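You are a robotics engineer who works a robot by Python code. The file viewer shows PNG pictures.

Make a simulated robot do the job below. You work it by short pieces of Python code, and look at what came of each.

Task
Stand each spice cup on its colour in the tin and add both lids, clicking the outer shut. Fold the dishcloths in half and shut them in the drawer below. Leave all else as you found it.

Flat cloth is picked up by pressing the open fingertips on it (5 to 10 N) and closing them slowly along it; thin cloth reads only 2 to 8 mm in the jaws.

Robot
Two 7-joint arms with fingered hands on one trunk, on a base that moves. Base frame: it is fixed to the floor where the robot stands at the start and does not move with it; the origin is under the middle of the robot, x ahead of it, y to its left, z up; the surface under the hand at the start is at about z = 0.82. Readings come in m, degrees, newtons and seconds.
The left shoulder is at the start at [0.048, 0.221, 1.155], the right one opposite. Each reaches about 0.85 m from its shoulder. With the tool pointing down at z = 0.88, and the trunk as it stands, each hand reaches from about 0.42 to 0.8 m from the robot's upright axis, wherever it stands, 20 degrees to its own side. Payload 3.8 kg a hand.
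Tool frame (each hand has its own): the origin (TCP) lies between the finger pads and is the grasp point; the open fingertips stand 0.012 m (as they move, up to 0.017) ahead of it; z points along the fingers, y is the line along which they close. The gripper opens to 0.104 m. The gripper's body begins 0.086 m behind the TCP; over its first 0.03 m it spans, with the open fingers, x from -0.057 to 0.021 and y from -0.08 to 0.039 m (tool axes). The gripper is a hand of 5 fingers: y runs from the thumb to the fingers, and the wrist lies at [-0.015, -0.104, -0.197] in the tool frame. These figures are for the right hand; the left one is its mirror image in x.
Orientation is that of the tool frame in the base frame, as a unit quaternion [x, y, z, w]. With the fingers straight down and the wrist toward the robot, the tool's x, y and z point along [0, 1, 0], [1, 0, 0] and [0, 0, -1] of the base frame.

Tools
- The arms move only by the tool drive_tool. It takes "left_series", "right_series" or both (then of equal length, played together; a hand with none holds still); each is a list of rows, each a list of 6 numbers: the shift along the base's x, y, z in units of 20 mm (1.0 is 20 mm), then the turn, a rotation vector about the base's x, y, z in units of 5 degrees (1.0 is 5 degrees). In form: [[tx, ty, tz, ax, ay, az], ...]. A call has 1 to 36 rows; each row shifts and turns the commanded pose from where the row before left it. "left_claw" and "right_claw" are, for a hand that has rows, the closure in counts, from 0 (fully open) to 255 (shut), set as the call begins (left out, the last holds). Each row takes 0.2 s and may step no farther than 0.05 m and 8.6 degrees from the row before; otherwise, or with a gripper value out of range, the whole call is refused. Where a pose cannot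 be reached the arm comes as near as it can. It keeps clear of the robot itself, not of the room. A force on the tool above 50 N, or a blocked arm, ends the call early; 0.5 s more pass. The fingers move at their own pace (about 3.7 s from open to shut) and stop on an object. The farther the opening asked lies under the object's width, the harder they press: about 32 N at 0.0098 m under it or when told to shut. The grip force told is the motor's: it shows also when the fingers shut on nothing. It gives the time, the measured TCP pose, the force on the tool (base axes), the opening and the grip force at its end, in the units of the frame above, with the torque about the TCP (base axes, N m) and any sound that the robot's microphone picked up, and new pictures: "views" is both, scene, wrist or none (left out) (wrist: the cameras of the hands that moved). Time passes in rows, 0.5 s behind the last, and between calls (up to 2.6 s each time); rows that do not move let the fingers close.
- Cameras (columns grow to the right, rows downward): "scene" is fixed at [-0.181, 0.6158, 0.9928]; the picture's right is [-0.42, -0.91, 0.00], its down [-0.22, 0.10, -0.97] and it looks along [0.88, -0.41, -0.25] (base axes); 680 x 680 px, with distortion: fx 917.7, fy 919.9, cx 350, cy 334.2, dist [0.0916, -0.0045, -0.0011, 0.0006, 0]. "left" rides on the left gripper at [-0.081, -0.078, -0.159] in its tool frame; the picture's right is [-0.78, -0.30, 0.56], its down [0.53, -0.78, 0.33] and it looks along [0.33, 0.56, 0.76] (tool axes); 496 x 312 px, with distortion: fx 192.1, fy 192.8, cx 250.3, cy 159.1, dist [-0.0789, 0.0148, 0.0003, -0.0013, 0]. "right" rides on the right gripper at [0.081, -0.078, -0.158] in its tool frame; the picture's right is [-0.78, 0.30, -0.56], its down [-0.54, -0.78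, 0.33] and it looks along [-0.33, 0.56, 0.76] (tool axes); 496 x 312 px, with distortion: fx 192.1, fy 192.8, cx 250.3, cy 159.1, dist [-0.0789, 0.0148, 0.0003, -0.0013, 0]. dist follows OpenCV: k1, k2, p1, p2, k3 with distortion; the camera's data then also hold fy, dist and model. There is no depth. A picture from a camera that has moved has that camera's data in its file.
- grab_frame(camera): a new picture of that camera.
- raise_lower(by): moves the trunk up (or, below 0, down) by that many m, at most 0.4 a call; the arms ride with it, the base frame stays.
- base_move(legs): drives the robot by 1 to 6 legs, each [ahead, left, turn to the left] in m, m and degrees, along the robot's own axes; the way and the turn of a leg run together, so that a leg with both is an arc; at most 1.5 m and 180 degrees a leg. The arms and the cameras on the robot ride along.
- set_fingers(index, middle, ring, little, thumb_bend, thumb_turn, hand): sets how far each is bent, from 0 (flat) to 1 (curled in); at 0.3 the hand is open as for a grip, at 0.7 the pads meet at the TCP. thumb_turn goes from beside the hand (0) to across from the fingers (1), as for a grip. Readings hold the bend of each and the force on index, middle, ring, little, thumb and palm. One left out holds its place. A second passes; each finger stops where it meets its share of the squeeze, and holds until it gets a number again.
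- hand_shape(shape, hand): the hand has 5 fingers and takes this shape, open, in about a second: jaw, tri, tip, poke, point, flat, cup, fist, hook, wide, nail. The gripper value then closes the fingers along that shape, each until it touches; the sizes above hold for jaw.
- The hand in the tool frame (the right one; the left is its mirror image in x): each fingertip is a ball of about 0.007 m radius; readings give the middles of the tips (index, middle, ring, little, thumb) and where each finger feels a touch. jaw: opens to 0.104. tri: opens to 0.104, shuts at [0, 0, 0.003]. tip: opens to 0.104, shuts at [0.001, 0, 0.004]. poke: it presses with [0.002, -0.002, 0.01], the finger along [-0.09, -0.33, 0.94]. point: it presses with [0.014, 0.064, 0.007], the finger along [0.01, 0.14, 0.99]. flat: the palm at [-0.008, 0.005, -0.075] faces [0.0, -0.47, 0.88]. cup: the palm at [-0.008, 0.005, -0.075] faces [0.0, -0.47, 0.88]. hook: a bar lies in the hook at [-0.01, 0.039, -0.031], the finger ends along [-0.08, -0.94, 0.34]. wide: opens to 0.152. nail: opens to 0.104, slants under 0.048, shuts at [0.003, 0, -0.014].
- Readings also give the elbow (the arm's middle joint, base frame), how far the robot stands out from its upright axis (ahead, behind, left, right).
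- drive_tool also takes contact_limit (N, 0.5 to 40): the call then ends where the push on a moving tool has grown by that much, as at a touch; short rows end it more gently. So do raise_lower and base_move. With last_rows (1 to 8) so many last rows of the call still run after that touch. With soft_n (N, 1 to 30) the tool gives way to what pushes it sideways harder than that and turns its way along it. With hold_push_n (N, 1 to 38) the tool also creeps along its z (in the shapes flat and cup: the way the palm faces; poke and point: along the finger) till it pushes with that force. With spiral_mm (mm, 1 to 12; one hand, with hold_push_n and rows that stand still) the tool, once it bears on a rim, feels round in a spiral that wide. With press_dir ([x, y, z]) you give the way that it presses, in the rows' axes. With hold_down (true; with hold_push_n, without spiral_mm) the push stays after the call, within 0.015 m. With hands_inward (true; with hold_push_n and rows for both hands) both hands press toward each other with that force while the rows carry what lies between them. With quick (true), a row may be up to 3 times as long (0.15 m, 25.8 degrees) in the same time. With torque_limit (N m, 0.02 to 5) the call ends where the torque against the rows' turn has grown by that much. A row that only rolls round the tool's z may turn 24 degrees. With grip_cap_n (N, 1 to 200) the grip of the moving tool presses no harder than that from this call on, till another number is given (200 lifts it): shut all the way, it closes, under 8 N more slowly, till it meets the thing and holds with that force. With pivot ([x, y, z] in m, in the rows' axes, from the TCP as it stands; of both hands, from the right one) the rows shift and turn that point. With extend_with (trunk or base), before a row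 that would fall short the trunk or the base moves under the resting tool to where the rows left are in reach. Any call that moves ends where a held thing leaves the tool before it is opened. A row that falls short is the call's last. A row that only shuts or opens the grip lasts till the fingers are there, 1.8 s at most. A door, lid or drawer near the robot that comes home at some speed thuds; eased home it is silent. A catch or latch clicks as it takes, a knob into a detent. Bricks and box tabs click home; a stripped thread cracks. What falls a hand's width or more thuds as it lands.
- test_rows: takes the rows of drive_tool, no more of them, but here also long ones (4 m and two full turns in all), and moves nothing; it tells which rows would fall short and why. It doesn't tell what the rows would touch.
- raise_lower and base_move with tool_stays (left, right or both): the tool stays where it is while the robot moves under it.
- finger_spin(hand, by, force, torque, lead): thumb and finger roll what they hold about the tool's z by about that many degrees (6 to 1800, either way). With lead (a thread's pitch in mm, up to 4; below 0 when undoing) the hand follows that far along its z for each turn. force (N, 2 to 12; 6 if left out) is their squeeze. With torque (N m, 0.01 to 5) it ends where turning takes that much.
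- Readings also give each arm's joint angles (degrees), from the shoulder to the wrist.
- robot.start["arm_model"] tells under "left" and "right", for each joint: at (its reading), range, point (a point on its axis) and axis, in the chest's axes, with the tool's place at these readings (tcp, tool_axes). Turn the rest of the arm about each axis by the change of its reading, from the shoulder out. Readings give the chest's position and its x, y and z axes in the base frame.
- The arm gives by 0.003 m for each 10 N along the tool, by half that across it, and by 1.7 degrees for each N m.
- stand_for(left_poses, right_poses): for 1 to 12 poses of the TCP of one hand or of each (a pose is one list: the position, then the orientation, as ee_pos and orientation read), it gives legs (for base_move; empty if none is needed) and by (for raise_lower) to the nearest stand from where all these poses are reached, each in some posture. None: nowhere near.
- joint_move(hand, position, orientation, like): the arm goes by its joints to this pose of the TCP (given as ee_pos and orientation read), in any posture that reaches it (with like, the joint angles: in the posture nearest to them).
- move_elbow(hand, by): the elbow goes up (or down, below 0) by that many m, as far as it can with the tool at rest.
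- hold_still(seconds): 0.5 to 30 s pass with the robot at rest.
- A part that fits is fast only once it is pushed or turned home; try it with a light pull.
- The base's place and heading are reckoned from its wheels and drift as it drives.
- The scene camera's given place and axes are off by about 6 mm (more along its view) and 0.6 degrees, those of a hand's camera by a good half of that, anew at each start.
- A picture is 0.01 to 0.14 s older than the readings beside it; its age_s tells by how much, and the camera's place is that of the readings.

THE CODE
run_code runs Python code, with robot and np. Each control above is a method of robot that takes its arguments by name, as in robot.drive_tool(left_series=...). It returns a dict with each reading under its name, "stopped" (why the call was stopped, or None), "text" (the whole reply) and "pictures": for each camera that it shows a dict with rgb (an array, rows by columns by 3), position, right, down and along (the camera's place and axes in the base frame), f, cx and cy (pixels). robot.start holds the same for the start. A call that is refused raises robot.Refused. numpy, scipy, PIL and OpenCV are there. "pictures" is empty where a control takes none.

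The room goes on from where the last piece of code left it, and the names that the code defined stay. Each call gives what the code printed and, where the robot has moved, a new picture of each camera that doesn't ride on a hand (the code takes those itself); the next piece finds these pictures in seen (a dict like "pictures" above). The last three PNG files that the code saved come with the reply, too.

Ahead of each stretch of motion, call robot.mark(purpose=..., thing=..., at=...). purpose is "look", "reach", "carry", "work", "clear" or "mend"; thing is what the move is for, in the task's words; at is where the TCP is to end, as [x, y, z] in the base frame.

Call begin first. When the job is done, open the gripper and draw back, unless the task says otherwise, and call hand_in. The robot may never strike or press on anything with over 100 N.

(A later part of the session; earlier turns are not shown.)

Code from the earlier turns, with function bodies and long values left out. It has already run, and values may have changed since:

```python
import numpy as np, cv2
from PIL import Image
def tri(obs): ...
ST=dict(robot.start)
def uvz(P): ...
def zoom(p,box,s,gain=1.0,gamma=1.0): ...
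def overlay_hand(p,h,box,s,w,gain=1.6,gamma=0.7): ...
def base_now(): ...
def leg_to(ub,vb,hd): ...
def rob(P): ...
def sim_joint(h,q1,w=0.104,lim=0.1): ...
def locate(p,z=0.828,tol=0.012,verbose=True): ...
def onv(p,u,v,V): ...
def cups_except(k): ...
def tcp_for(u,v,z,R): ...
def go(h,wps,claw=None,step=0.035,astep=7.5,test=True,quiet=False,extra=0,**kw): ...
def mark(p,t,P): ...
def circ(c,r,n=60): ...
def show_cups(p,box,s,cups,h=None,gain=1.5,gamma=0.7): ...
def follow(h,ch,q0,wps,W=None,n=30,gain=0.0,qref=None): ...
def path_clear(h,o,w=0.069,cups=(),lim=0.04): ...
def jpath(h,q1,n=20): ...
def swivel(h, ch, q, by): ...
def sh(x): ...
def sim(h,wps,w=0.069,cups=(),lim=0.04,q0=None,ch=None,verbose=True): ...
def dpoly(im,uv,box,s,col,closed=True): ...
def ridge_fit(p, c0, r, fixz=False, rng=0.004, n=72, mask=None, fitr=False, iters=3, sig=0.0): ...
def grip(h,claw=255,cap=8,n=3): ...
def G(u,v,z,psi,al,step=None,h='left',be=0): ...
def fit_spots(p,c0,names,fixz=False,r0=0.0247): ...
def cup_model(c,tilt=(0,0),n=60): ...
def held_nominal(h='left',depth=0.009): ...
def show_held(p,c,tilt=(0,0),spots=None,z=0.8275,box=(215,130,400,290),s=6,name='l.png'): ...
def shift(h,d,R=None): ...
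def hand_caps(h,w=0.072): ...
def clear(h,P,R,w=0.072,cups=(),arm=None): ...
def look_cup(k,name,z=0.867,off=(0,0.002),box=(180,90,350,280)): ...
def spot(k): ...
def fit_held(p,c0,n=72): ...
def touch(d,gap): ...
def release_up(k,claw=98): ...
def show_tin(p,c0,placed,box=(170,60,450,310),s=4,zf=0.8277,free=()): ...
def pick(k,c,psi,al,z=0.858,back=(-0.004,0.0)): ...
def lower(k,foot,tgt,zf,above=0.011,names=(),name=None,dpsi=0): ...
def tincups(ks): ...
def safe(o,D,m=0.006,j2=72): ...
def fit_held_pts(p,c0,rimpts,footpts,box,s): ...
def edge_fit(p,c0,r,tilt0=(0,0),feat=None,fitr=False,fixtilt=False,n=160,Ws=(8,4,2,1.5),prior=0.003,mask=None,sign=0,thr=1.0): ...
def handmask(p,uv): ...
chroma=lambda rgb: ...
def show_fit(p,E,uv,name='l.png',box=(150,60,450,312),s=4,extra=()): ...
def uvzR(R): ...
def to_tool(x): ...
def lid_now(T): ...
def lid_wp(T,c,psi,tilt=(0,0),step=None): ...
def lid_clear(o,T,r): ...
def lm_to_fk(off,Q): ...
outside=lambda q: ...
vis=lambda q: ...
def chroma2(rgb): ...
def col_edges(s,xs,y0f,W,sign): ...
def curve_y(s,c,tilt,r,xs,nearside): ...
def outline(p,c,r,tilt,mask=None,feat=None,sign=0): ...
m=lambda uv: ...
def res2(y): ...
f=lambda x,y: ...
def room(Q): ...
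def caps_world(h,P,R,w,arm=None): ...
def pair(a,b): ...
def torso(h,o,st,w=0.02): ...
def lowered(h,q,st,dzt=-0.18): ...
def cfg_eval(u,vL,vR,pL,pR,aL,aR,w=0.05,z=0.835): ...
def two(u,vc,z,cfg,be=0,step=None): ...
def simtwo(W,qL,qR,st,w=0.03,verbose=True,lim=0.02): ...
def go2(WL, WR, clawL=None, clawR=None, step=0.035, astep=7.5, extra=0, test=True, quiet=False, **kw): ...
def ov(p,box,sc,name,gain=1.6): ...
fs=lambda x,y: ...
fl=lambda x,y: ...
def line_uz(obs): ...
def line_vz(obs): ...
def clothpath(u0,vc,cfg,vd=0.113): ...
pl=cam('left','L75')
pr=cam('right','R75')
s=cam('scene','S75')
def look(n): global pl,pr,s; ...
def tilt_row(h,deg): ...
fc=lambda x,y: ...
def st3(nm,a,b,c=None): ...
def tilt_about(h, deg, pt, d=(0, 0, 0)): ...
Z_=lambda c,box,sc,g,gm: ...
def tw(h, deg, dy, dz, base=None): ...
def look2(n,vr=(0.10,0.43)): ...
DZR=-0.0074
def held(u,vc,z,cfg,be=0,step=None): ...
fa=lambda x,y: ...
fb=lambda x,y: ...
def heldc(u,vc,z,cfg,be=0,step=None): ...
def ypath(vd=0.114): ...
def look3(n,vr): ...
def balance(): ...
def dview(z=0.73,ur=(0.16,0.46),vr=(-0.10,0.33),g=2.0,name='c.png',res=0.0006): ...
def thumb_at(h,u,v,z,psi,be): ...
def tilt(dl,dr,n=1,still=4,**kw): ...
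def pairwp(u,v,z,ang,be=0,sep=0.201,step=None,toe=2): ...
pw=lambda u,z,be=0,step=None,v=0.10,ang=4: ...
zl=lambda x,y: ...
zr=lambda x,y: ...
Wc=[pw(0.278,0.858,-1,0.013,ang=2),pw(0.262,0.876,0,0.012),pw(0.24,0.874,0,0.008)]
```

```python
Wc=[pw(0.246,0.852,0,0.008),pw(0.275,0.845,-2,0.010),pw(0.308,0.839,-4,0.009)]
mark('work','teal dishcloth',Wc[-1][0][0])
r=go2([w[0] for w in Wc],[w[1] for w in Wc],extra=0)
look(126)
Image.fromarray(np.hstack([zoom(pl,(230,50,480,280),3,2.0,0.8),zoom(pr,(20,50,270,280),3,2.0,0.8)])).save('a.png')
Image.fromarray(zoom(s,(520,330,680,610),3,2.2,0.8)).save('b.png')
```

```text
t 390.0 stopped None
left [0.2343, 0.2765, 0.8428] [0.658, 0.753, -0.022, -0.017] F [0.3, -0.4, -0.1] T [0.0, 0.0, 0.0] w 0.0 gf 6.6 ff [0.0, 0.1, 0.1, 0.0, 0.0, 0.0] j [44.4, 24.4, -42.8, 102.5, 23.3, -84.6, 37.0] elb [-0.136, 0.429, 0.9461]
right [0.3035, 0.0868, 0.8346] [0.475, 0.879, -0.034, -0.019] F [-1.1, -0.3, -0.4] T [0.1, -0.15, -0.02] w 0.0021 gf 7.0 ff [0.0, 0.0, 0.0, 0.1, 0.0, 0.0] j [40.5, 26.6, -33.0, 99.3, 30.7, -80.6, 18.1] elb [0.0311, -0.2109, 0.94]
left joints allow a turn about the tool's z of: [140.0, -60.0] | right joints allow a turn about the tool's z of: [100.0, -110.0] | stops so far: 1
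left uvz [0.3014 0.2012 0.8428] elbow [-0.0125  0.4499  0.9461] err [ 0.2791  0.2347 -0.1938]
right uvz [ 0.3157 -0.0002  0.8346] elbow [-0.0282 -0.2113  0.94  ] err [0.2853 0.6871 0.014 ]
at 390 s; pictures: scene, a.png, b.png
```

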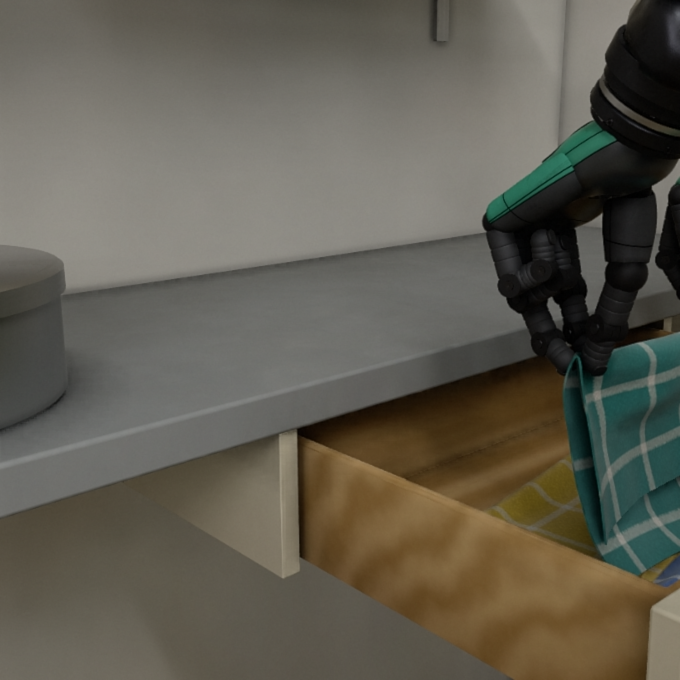

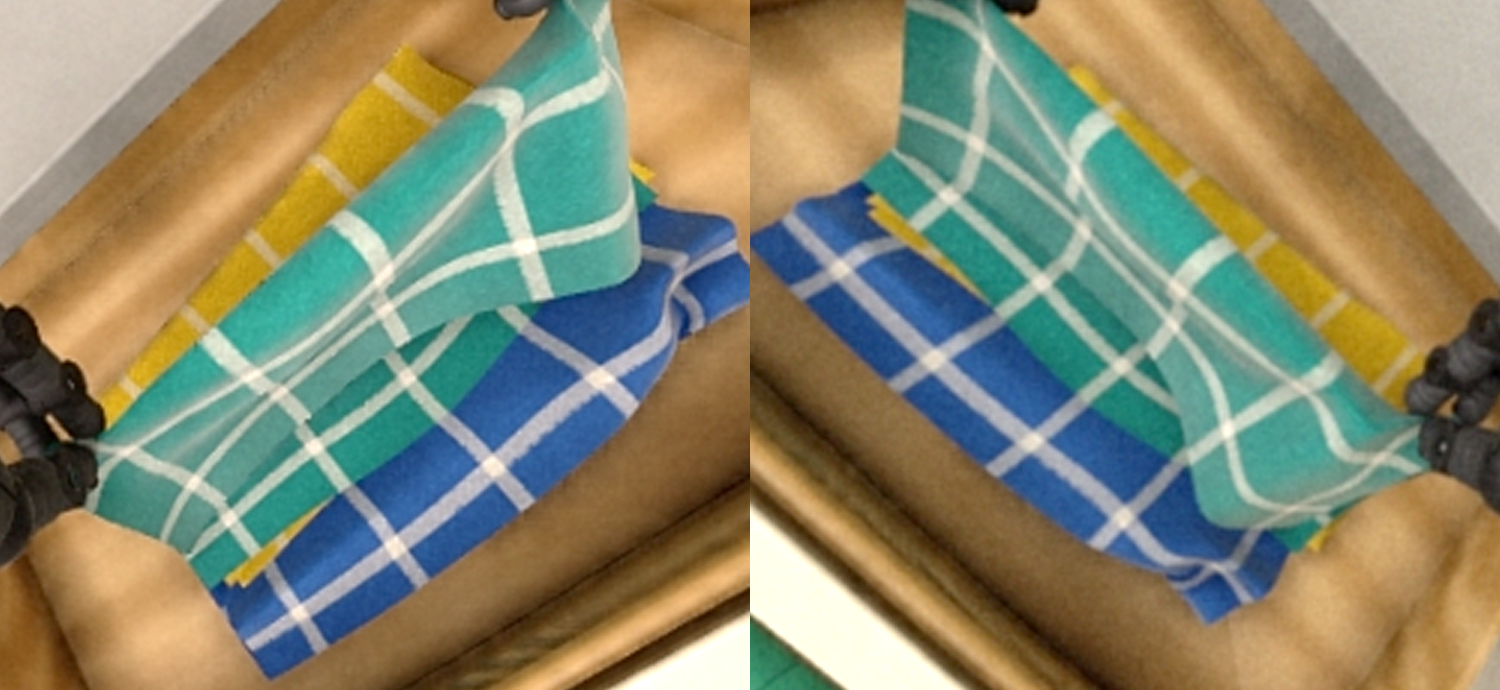

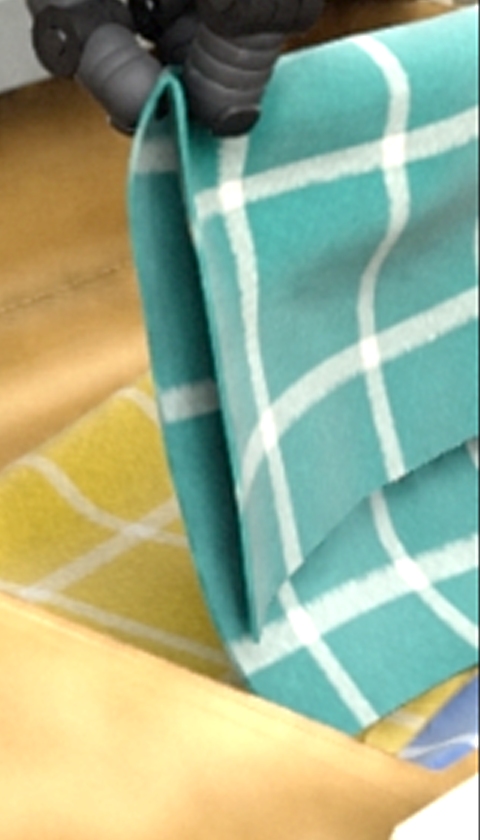

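```python
zl=lambda x,y:(pl,230+x/3,50+y/3);zr=lambda x,y:(pr,20+(x-750)/3,50+y/3)
for nm,a,b in(('bottom corner L',(207,588),(864,183)),('bottom end s1',(255,553),(915,225)),('bottom end s2',(342,490),(1003,310)),('bottom end s3',(452,413),(1092,408)),('bottom end s4',(548,335),(1183,462)),('bottom corner R',(657,202),(1298,553)),
 ('top corner L',(183,551),(897,150)),('top end s1',(163,541),(965,187)),('top end s2',(308,418),(1085,235)),('top end s3',(403,343),(1162,335)),('top end s4',(540,299),(1188,462))):
    X,e=tri([zl(*a),zr(*b)]);print(nm,uvz(X),np.round(e,4))
dview(z=0.724)
```

```text
bottom corner L [0.2558 0.2399 0.6841] [0.0025 0.0025]
bottom end s1 [0.2562 0.2034 0.7014] [0.0013 0.0013]
bottom end s2 [0.2585 0.1518 0.6976] [0.0006 0.0006]
bottom end s3 [0.2574 0.0912 0.6972] [0.0012 0.0012]
bottom end s4 [0.2615 0.0447 0.7202] [0.0033 0.0033]
bottom corner R [ 0.2765 -0.0323  0.6999] [0.0004 0.0004]
top corner L [0.2716 0.2293 0.7169] [0.0033 0.0033]
top end s1 [0.3413 0.3417 0.4267] [0.0039 0.0039]
top end s2 [0.2842 0.1392 0.7685] [0.005 0.005]
top end s3 [0.2873 0.0922 0.7493] [0.0027 0.0027]
top end s4 [0.2652 0.044  0.7423] [0.0024 0.0024]
at 390 s; pictures: c.png
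```

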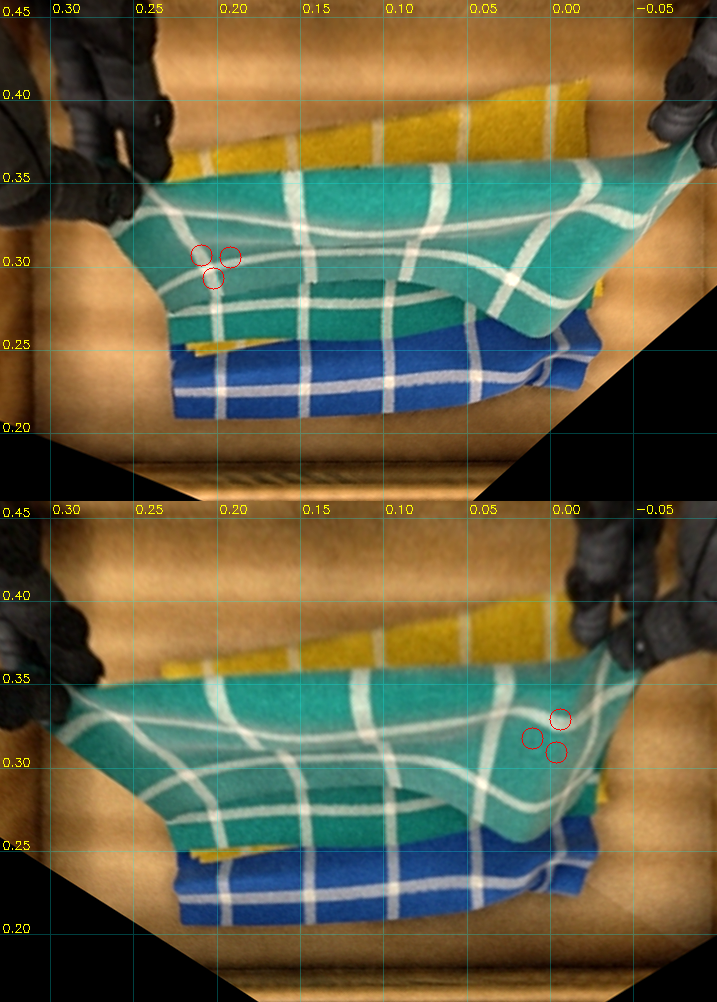

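```python
Wc=[pw(0.283,0.839,-6,0.009),pw(0.277,0.827,-7,0.007),pw(0.293,0.820,-8,0.008),pw(0.314,0.806,-9,0.009)]
qL=np.array(ST['left_joint angles']);qR=np.array(ST['right_joint angles'])
o=simtwo(Wc+[pw(0.334,0.783,-8),pw(0.344,0.76,-5),pw(0.343,0.745,-3)],qL,qR,None,0.004,verbose=False,lim=0.03)
mark('work','teal dishcloth',Wc[-1][0][0])
r=go2([w[0] for w in Wc],[w[1] for w in Wc],extra=0)
look(127)
Image.fromarray(np.hstack([zoom(pl,(230,20,490,300),3,2.0,0.8),zoom(pr,(10,20,270,300),3,2.0,0.8)])).save('a.png')
Image.fromarray(zoom(s,(500,350,680,610),3,2.2,0.8)).save('b.png');dview(z=0.724)
```

```text
left err 0.0000 j2max 26 j2min 20 j4 86..107 j6min -88 {'dfloor': (0.0182, 'index', 69)} torso (0.301, 'elbow', array([-0.02,  0.43,  0.93]))
  right err 0.0000 j2max 28 j2min 21 j4 81..104 j6min -84 {'counter': (0.0118, 'ring', 59), 'dfloor': (0.0095, 'index', 69)} torso (0.307, 'elbow', array([-0.03, -0.19,  0.93]))
  pair (0.013, 'camera', 'camera')
t 392.7 stopped None
left [0.24, 0.2785, 0.81] [0.653, 0.754, -0.052, -0.048] F [0.1, -0.7, 0.1] T [0.05, -0.01, 0.03] w 0.0 gf 6.4 ff [0.1, 0.0, 0.1, 0.0, 0.0, 0.0] j [45.7, 22.0, -44.4, 94.5, 24.9, -83.5, 35.5] elb [-0.1271, 0.4191, 0.9469]
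right [0.3092, 0.088, 0.802] [0.477, 0.874, -0.079, -0.041] F [-0.4, -0.4, -0.1] T [0.11, -0.03, 0.01] w 0.0021 gf 6.5 ff [0.1, 0.0, 0.0, 0.0, 0.0, 0.0] j [42.8, 23.6, -35.1, 90.6, 30.9, -81.1, 16.3] elb [0.0371, -0.193, 0.942]
left joints allow a turn about the tool's z of: [110.0, -80.0] | right joints allow a turn about the tool's z of: [120.0, -90.0] | stops so far: 1
left uvz [0.3075 0.2016 0.81  ] elbow [-0.0067  0.4379  0.9469] err [-0.0343  0.6345  0.0409]
right uvz [ 0.3215 -0.0006  0.802 ] elbow [-0.0175 -0.1957  0.942 ] err [-0.2357  0.1683  0.4584]
at 393 s; pictures: scene, a.png, b.png, c.png
```

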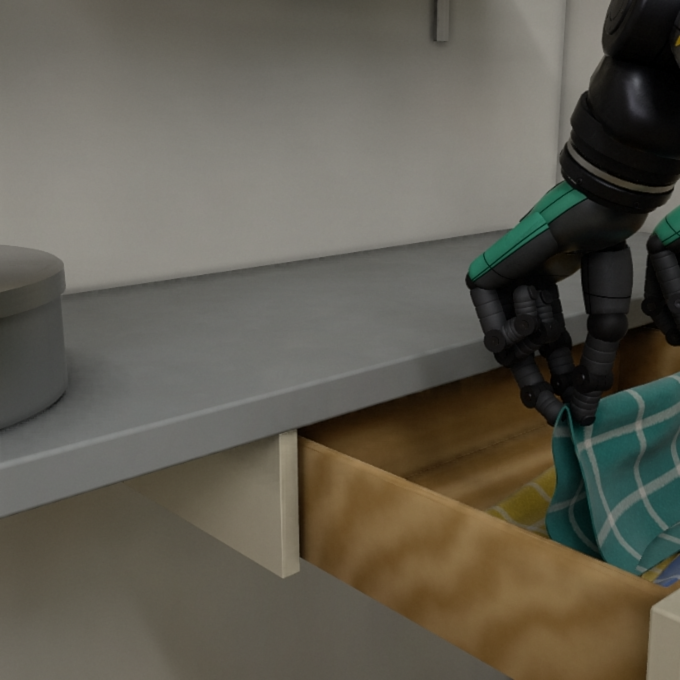

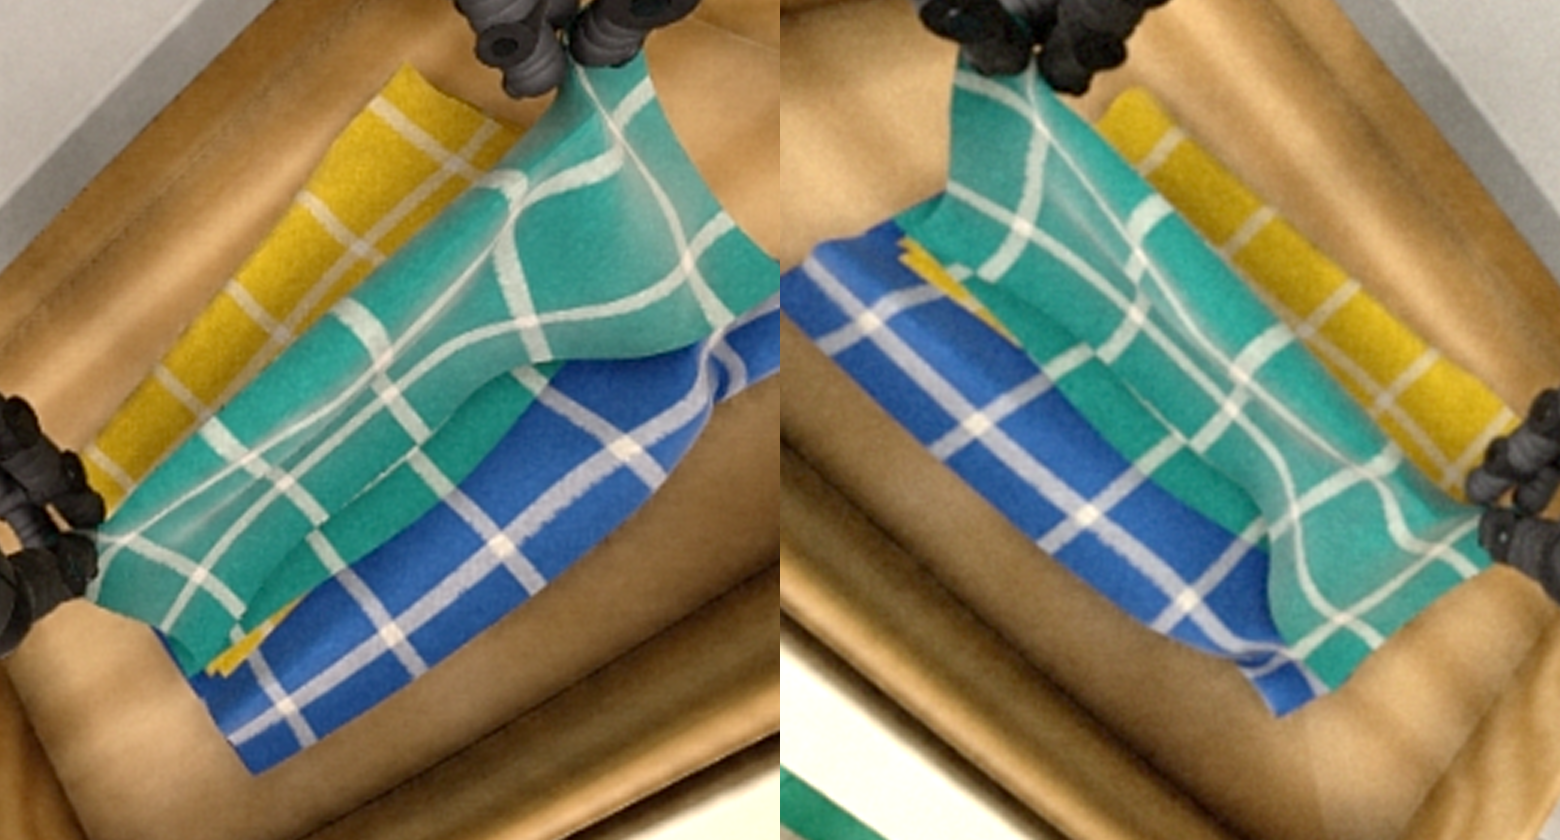

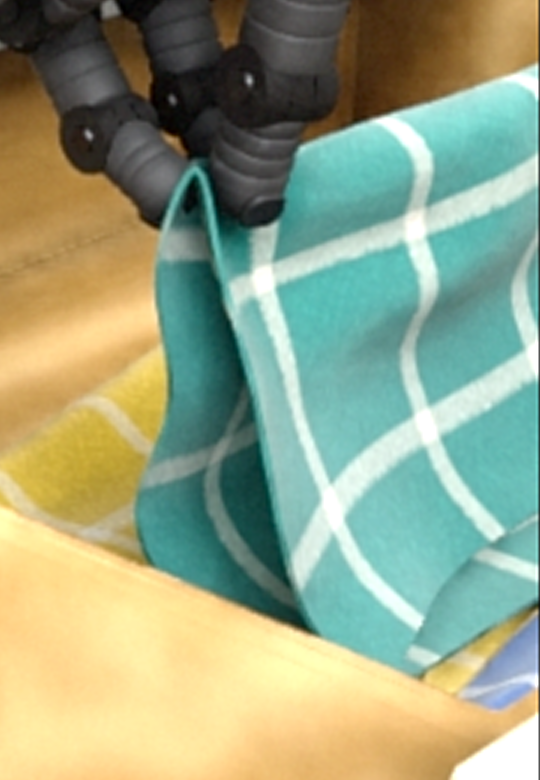

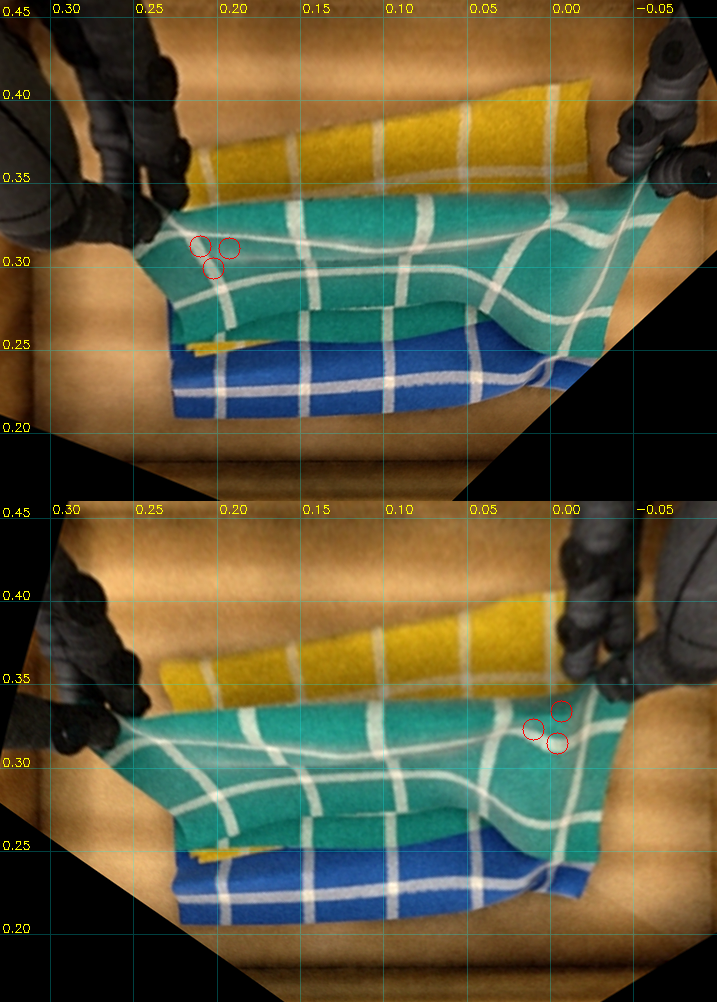

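```python
qL=np.array(ST['left_joint angles']);qR=np.array(ST['right_joint angles'])
def pw2(uL,uR,zL,zR,bL,bR,step=None):
    ang=np.degrees(np.arctan2(uR-uL,0.2));hv=np.sqrt(0.2025**2-(uR-uL)**2)/2
    return G(uL,0.10+hv,zL,-12+ang,0,step=step,be=bL),G(uR,0.10-hv,zR+DZR-0.001,13+ang,0,step=step,h='right',be=bR)
Wd=[pw2(0.327,0.346,0.787,0.788,-7,-4,0.01),pw2(0.340,0.361,0.765,0.765,-5,2,0.009),pw2(0.343,0.366,0.751,0.747,-4,4,0.006)]
o=simtwo(Wd,qL,qR,None,0.025,verbose=False,lim=0.03)
go2([w[0] for w in Wd],[w[1] for w in Wd],test='only')
```

```text
left err 0.0001 j2max 22 j2min 19 j4 83..94 j6min -83 {'counter': (0.0255, 'middle', 29), 'dfloor': (0.0231, 'index', 29)} torso (0.301, 'elbow', array([-0.01,  0.42,  0.94]))
  right err 0.0001 j2max 24 j2min 23 j4 82..90 j6min -80 {'counter': (0.0089, 'ring', 29), 'dfloor': (0.0102, 'thumb', 29)} torso (0.306, 'elbow', array([-0.04, -0.19,  0.93]))
  pair (0.011, 'camera', 'camera')
test ok 12
at 393 s; pictures: scene
```

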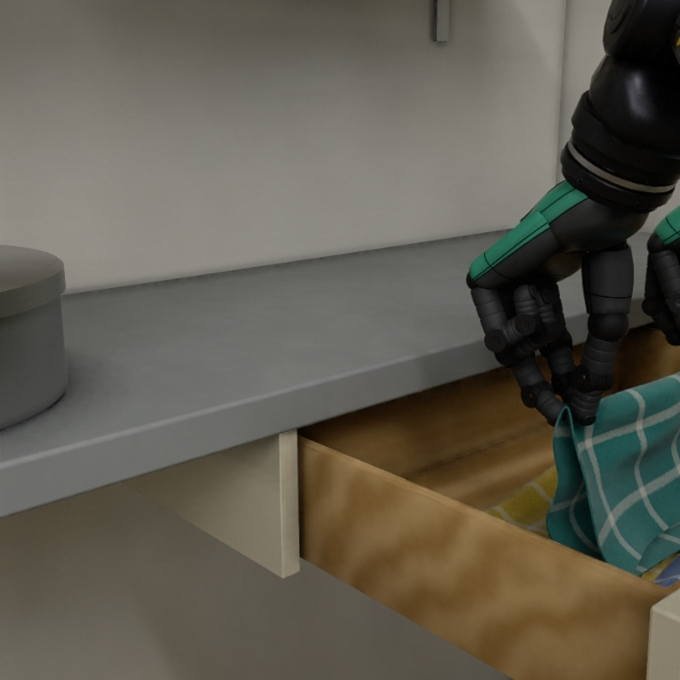

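```python
Wd=[pw2(0.327,0.346,0.787,0.788,-7,-3,0.012),pw2(0.340,0.361,0.765,0.765,-5,4,0.012),pw2(0.343,0.365,0.751,0.748,-4,6,0.008)]
mark('work','teal dishcloth',Wd[-1][0][0])
r=go2([w[0] for w in Wd],[w[1] for w in Wd],contact_limit=4)
look(128)
Image.fromarray(np.hstack([zoom(pl,(230,0,496,310),3,2.0,0.8),zoom(pr,(0,0,266,310),3,2.0,0.8)])).save('a.png')
Image.fromarray(zoom(s,(440,380,680,610),3,2.2,0.8)).save('b.png');dview(z=0.727)
```

```text
t 396.3 stopped None
left [0.2748, 0.2876, 0.7553] [0.64, 0.768, -0.028, -0.023] F [0.2, -0.6, 0.1] T [0.04, -0.01, 0.02] w 0.0 gf 6.3 ff [0.1, 0.0, 0.0, 0.0, 0.0, 0.0] j [44.6, 18.7, -46.0, 82.8, 19.1, -70.8, 36.3] elb [-0.1241, 0.4031, 0.939]
right [0.3506, 0.0995, 0.7434] [0.46, 0.886, 0.046, 0.021] F [-0.6, -0.2, 0.2] T [0.05, -0.04, 0.01] w 0.0021 gf 6.4 ff [0.0, 0.1, 0.0, 0.0, 0.1, 0.0] j [35.4, 23.7, -34.1, 83.9, 26.6, -53.4, 11.1] elb [0.01, -0.2009, 0.922]
left joints allow a turn about the tool's z of: [90.0, -90.0] | right joints allow a turn about the tool's z of: [120.0, -80.0] | stops so far: 1
left uvz [0.3434 0.2007 0.7553] elbow [-0.0082  0.4217  0.939 ] err [0.1504 0.0908 0.3097]
right uvz [ 0.3644 -0.001   0.7434] elbow [-0.0458 -0.1959  0.922 ] err [-0.1611 -0.2042 -0.1781]
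at 396 s; pictures: scene, a.png, b.png, c.png
```

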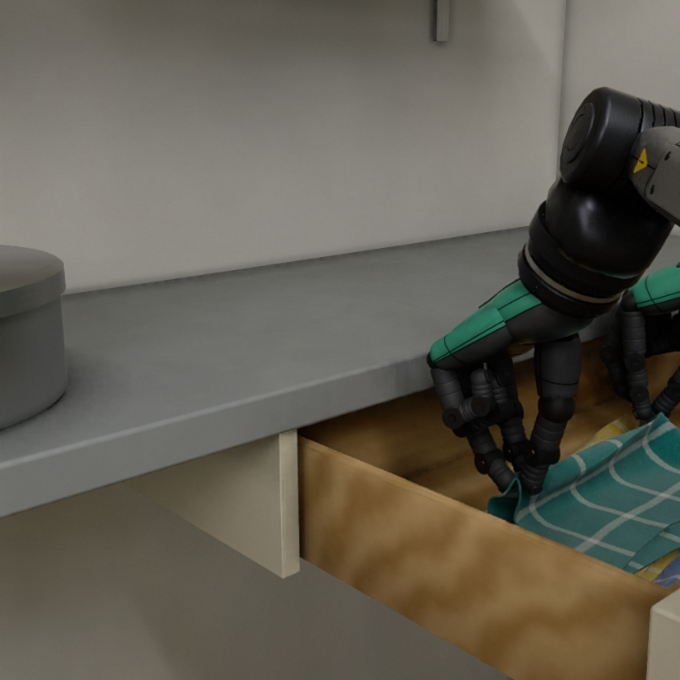

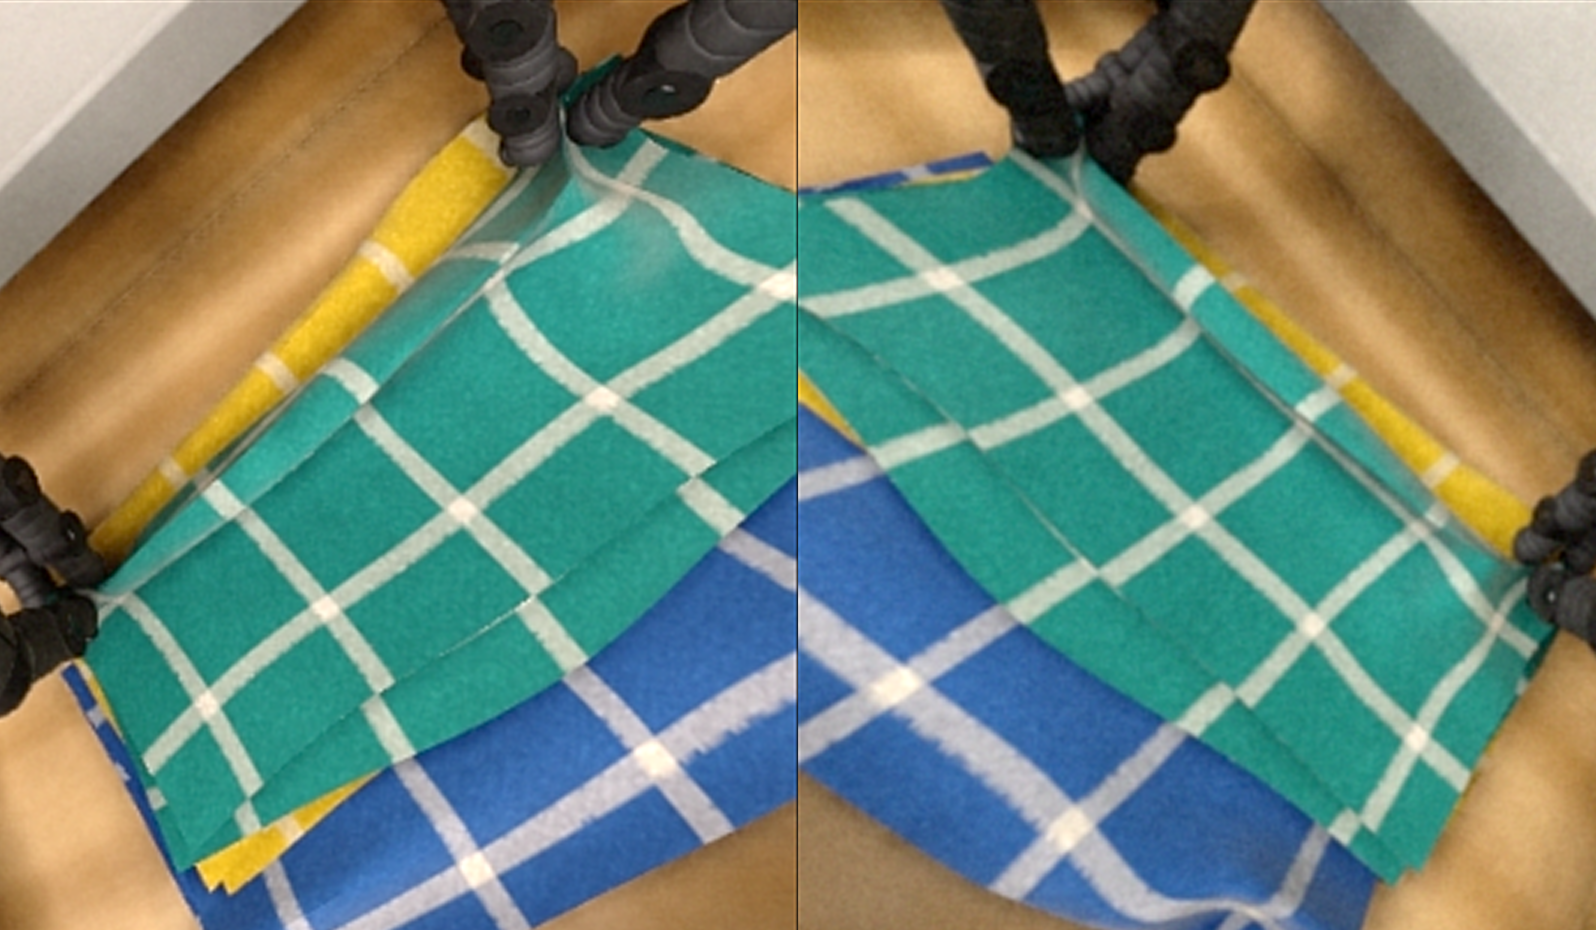

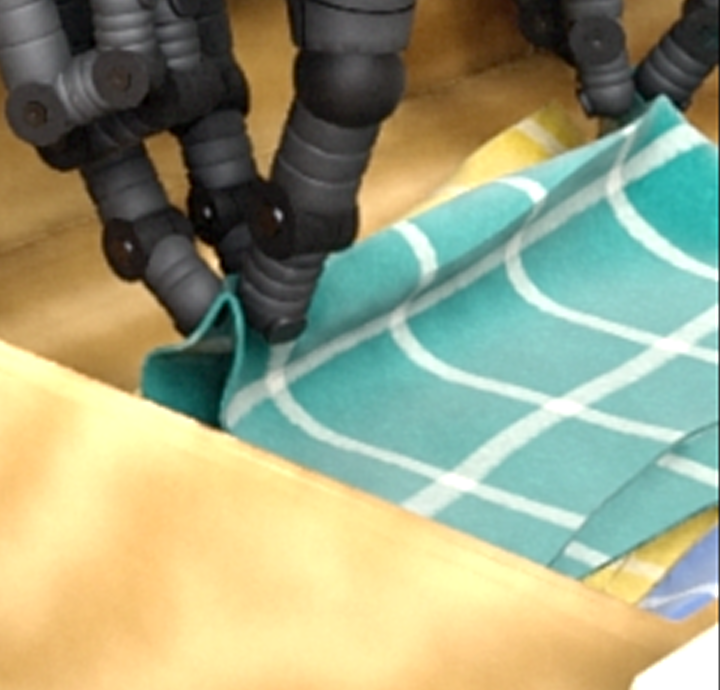

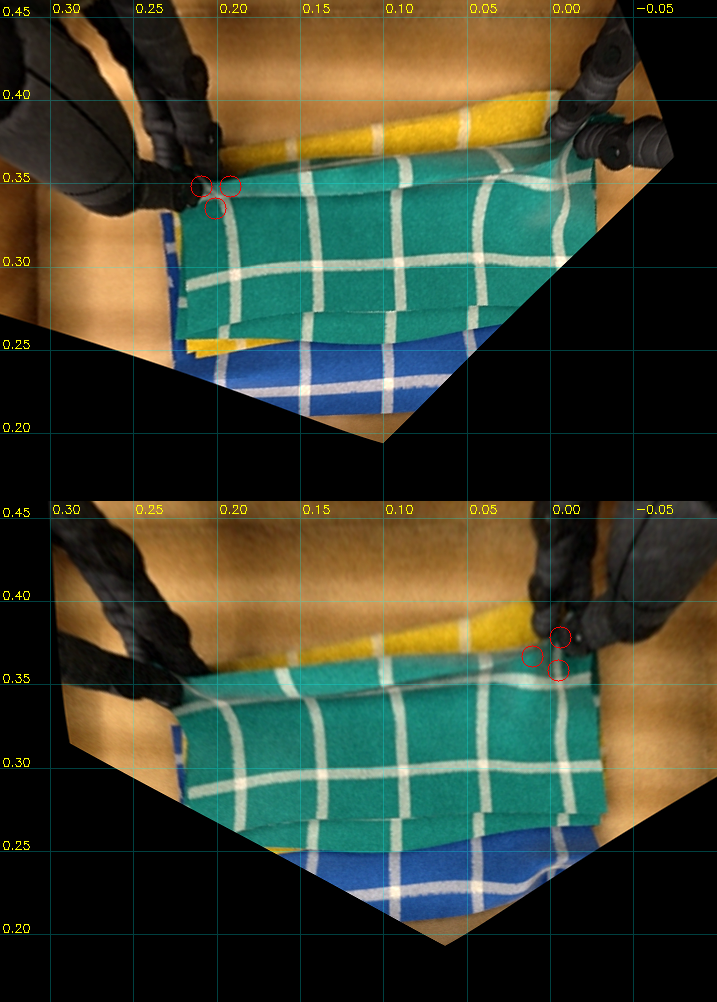

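```python
a=[(shift('left',[0,0,0.001])),shift('left',[0.001,0,0.003]),shift('left',[0.006,0,0.012]),shift('left',[0.006,0,0.028])]
b=[(shift('right',[0,0,0.001])),shift('right',[0,0,0.003]),shift('right',[0.001,0,0.012]),shift('right',[-0.004,0,0.028])]
a=[x+(st,) for x,st in zip(a,(0.0004,0.002,0.005,0.008))]
qL=np.array(ST['left_joint angles']);qR=np.array(ST['right_joint angles'])
o=simtwo(list(zip(a,b)),qL,qR,None,0.024,verbose=False,lim=0.03)
mark('clear','teal dishcloth',a[-1][0])
r=go2(a,b,clawL=198,clawR=198)
look(129)
Image.fromarray(np.hstack([zoom(pl,(230,0,496,310),3,2.0,0.8),zoom(pr,(0,0,266,310),3,2.0,0.8)])).save('a.png')
Image.fromarray(zoom(s,(440,380,680,610),3,2.2,0.8)).save('b.png');dview(z=0.727)
```

```text
left err 0.0000 j2max 19 j2min 18 j4 83..84 j6min -74 {'counter': (0.021, 'middle', 29), 'dfloor': (0.0238, 'index', 0)} torso (0.3, 'elbow', array([-0.01,  0.42,  0.94]))
  right err 0.0000 j2max 25 j2min 24 j4 84..88 j6min -58 {'counter': (0.0121, 'ring', 29), 'dfloor': (0.0107, 'thumb', 0)} torso (0.305, 'elbow', array([-0.05, -0.2 ,  0.92]))
  pair (0.036, 'camera', 'camera')
t 399.7 stopped None
left [0.2804, 0.289, 0.7829] [0.64, 0.768, -0.028, -0.023] F [-0.1, -0.4, -0.2] T [0.06, -0.04, 0.02] w 0.0232 gf 0.1 ff [0.0, 0.0, 0.1, 0.1, 0.0, 0.0] j [46.7, 18.5, -44.8, 84.2, 20.5, -74.2, 35.5] elb [-0.1151, 0.4041, 0.9459]
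right [0.3469, 0.0976, 0.7715] [0.461, 0.886, 0.046, 0.021] F [-0.5, -0.5, -0.4] T [0.07, -0.08, -0.01] w 0.0232 gf 0.1 ff [0.0, 0.0, 0.1, 0.0, 0.0, 0.1] j [35.8, 25.0, -33.2, 88.7, 27.2, -57.7, 12.2] elb [0.0131, -0.2081, 0.925]
left joints allow a turn about the tool's z of: [90.0, -90.0] | right joints allow a turn about the tool's z of: [130.0, -90.0] | stops so far: 1
left uvz [0.3492 0.2005 0.7829] elbow [0.0007 0.4202 0.9459] err [-0.231  -0.1978 -0.4   ]
right uvz [ 0.3604 -0.0018  0.7715] elbow [-0.0448 -0.2036  0.925 ] err [-0.0804 -0.8065  0.1   ]
at 400 s; pictures: scene, a.png, b.png, c.png
```

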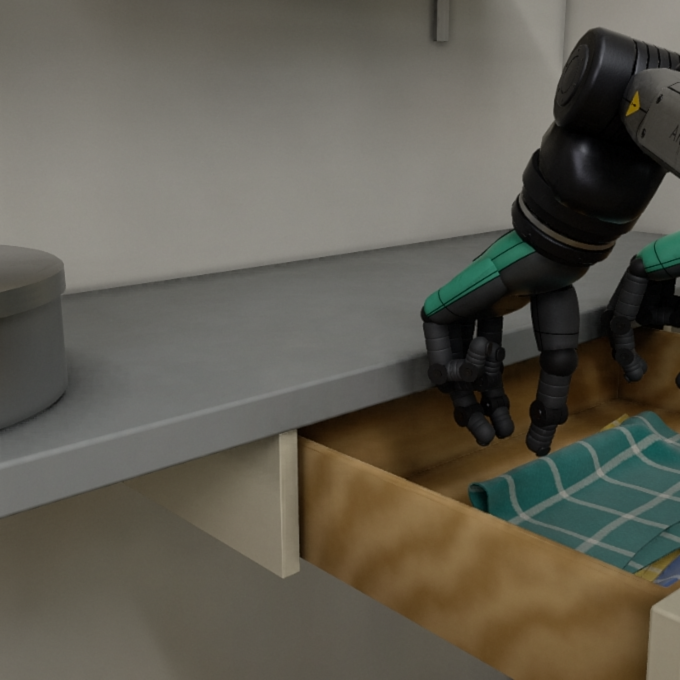

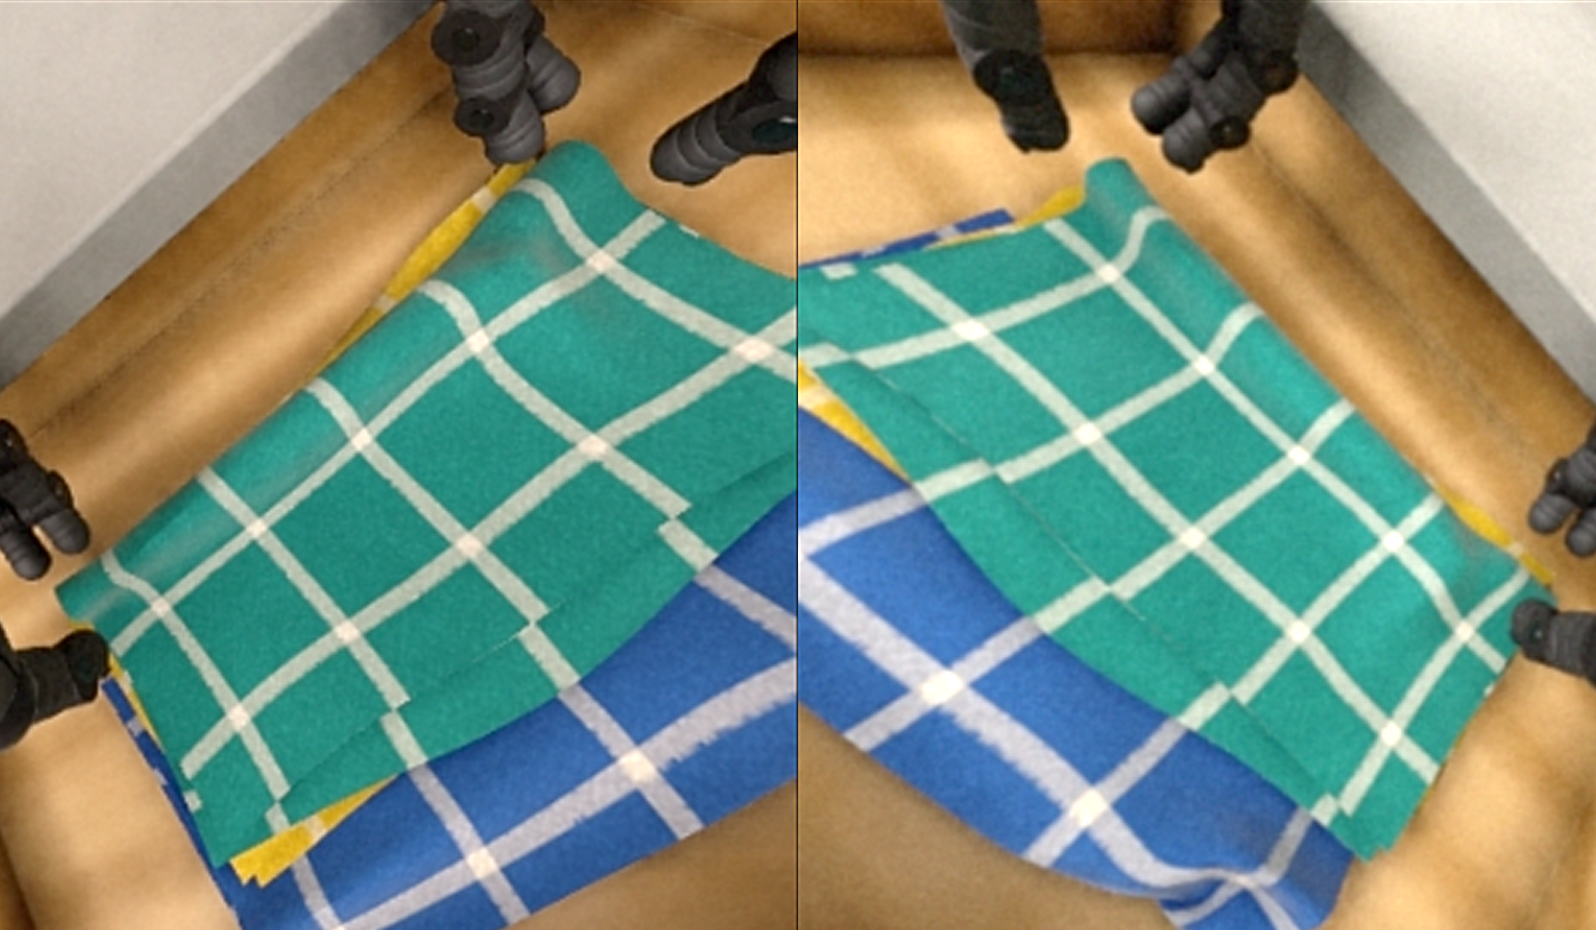

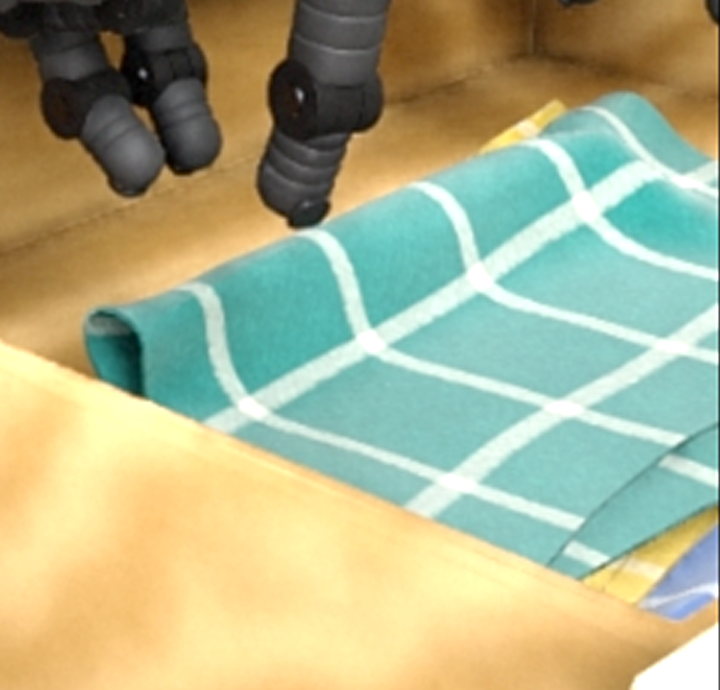

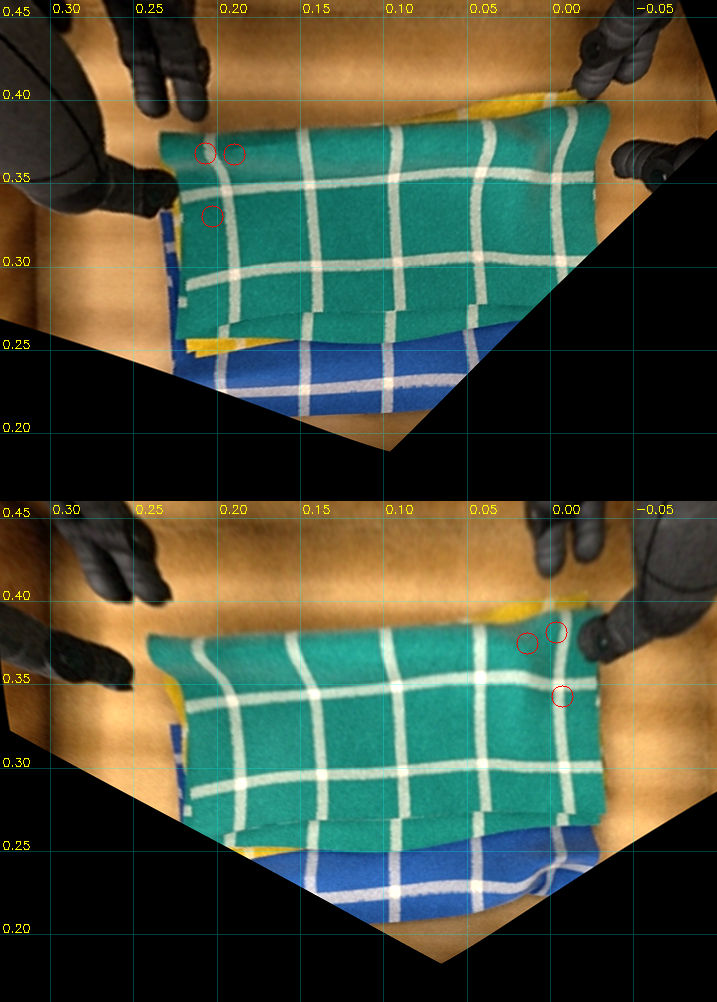

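```python
qL=np.array(ST['left_joint angles']);qR=np.array(ST['right_joint angles'])
for psi,be in((10,25),(20,25),(25,22),(30,25)):
    print('--- psi',psi,'be',be)
    W=[(G(0.33,0.215,0.85,-8,0,be=0),G(0.335,0.005,0.845,19,0,h='right',be=8)),
       (G(0.25,0.29,0.875,-10,0,be=8),G(0.21,0.06,0.86,psi,0,h='right',be=17)),
       (G(0.20,0.35,0.88,-10,0,be=15),G(0.095,0.095,0.83,psi,0,h='right',be=be))]
    Wp=[(W[-1][0],G(0.085,0.10,0.775,psi,0,h='right',be=be)),(W[-1][0],G(0.09,0.10,0.73,psi,0,h='right',be=be)),(W[-1][0],G(0.345,0.10,0.73,psi,0,h='right',be=be))]
    o=simtwo(W+Wp,qL,qR,None,0.004,verbose=False,lim=0.02)
    try: go2([w[0] for w in W+Wp],[w[1] for w in W+Wp],test='only')
    except Exception as e: print(e)
print(robot.start['arm_model']['right']['range'])
```

```text
--- psi 10 be 25
  left err 0.0001 j2max 69 j2min 19 j4 86..140 j6min -81 {} torso (0.307, 'elbow', array([-0.  ,  0.42,  0.95]))
  right err 0.0001 j2max 33 j2min 18 j4 88..142 j6min -76 {'dfront': (-0.0168, 'thumb', 55), 'dfloor': (-0.0008, 'thumb', 53)} torso (0.122, 'wrist', array([-0.09,  0.05,  0.91]))
  pair (0.041, 'camera', 'camera')
test ok 23
--- psi 20 be 25
  left err 0.0001 j2max 69 j2min 19 j4 86..140 j6min -81 {} torso (0.307, 'elbow', array([-0.  ,  0.42,  0.95]))
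  right err 0.0001 j2max 35 j2min 21 j4 88..144 j6min -68 {'dfront': (-0.0168, 'thumb', 55), 'dfloor': (-0.0008, 'thumb', 53)} torso (0.135, 'camera', array([-0.08,  0.13,  0.89]))
  pair (0.041, 'camera', 'camera')
test ok 23
--- psi 25 be 22
  left err 0.0001 j2max 69 j2min 19 j4 86..140 j6min -81 {} torso (0.307, 'elbow', array([-0.  ,  0.42,  0.95]))
  right err 0.0056 j2max 36 j2min 23 j4 87..144 j6min -68 {'dfront': (-0.0132, 'thumb', 54), 'dfloor': (-0.0004, 'thumb', 53)} torso (0.14, 'camera', array([-0.08,  0.12,  0.9 ]))
  pair (0.041, 'camera', 'camera')
TEST: right hand would fall short: row 11 (row 11: joint 4 at its end (1 is at the shoulder); short by 0.011 m and 0.0 degrees; another posture of the arm reaches the last pose; with extend_with the robot looks for a place from which the rows are in reach)
left fingertips at the last pose, as now bent (base frame): [[0.115, 0.385, 0.885], [0.113, 0.403, 0.885], [0.072, 0.415, 0.935], [0.068, 0.425, 0.942], [0.077, 0.39, 0.876]]
right fingertips at the last pose, as now bent (base frame): [[0.31, 0.21, 0.737], [0.323, 0.197, 0.737], [0.298, 0.154, 0.783], [0.303, 0.144, 0.788], [0.29, 0.18, 0.724]]
not in reach
--- psi 30 be 25
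  left err 0.0001 j2max 69 j2min 19 j4 86..140 j6min -81 {} torso (0.307, 'elbow', array([-0.  ,  0.42,  0.95]))
  right err 0.0035 j2max 38 j2min 25 j4 87..144 j6min -68 {'dfront': (-0.0153, 'thumb', 55), 'dfloor': (-0.0008, 'thumb', 53)} torso (0.135, 'camera', array([-0.09,  0.1 ,  0.89]))
  pair (0.041, 'camera', 'camera')
TEST: right hand would fall short: row 11 (row 11: joint 4 at its end (1 is at the shoulder); short by 0.006 m and 0.0 degrees; another posture of the arm reaches the last pose; with extend_with the robot looks for a place from which the rows are in reach)
left fingertips at the last pose, as now bent (base frame): [[0.115, 0.385, 0.885], [0.113, 0.403, 0.885], [0.072, 0.415, 0.935], [0.068, 0.425, 0.942], [0.077, 0.39, 0.876]]
right fingertips at the last pose, as now bent (base frame): [[0.308, 0.21, 0.738], [0.322, 0.198, 0.738], [0.299, 0.152, 0.781], [0.305, 0.142, 0.787], [0.291, 0.179, 0.723]]
not in reach
[[-66.0, 170.0], [-23.0, 147.0], [-147.0, 147.0], [2.0, 144.0], [-164.0, 164.0], [-115.0, 115.0], [-172.0, 172.0]]
at 400 s; pictures: scene
```

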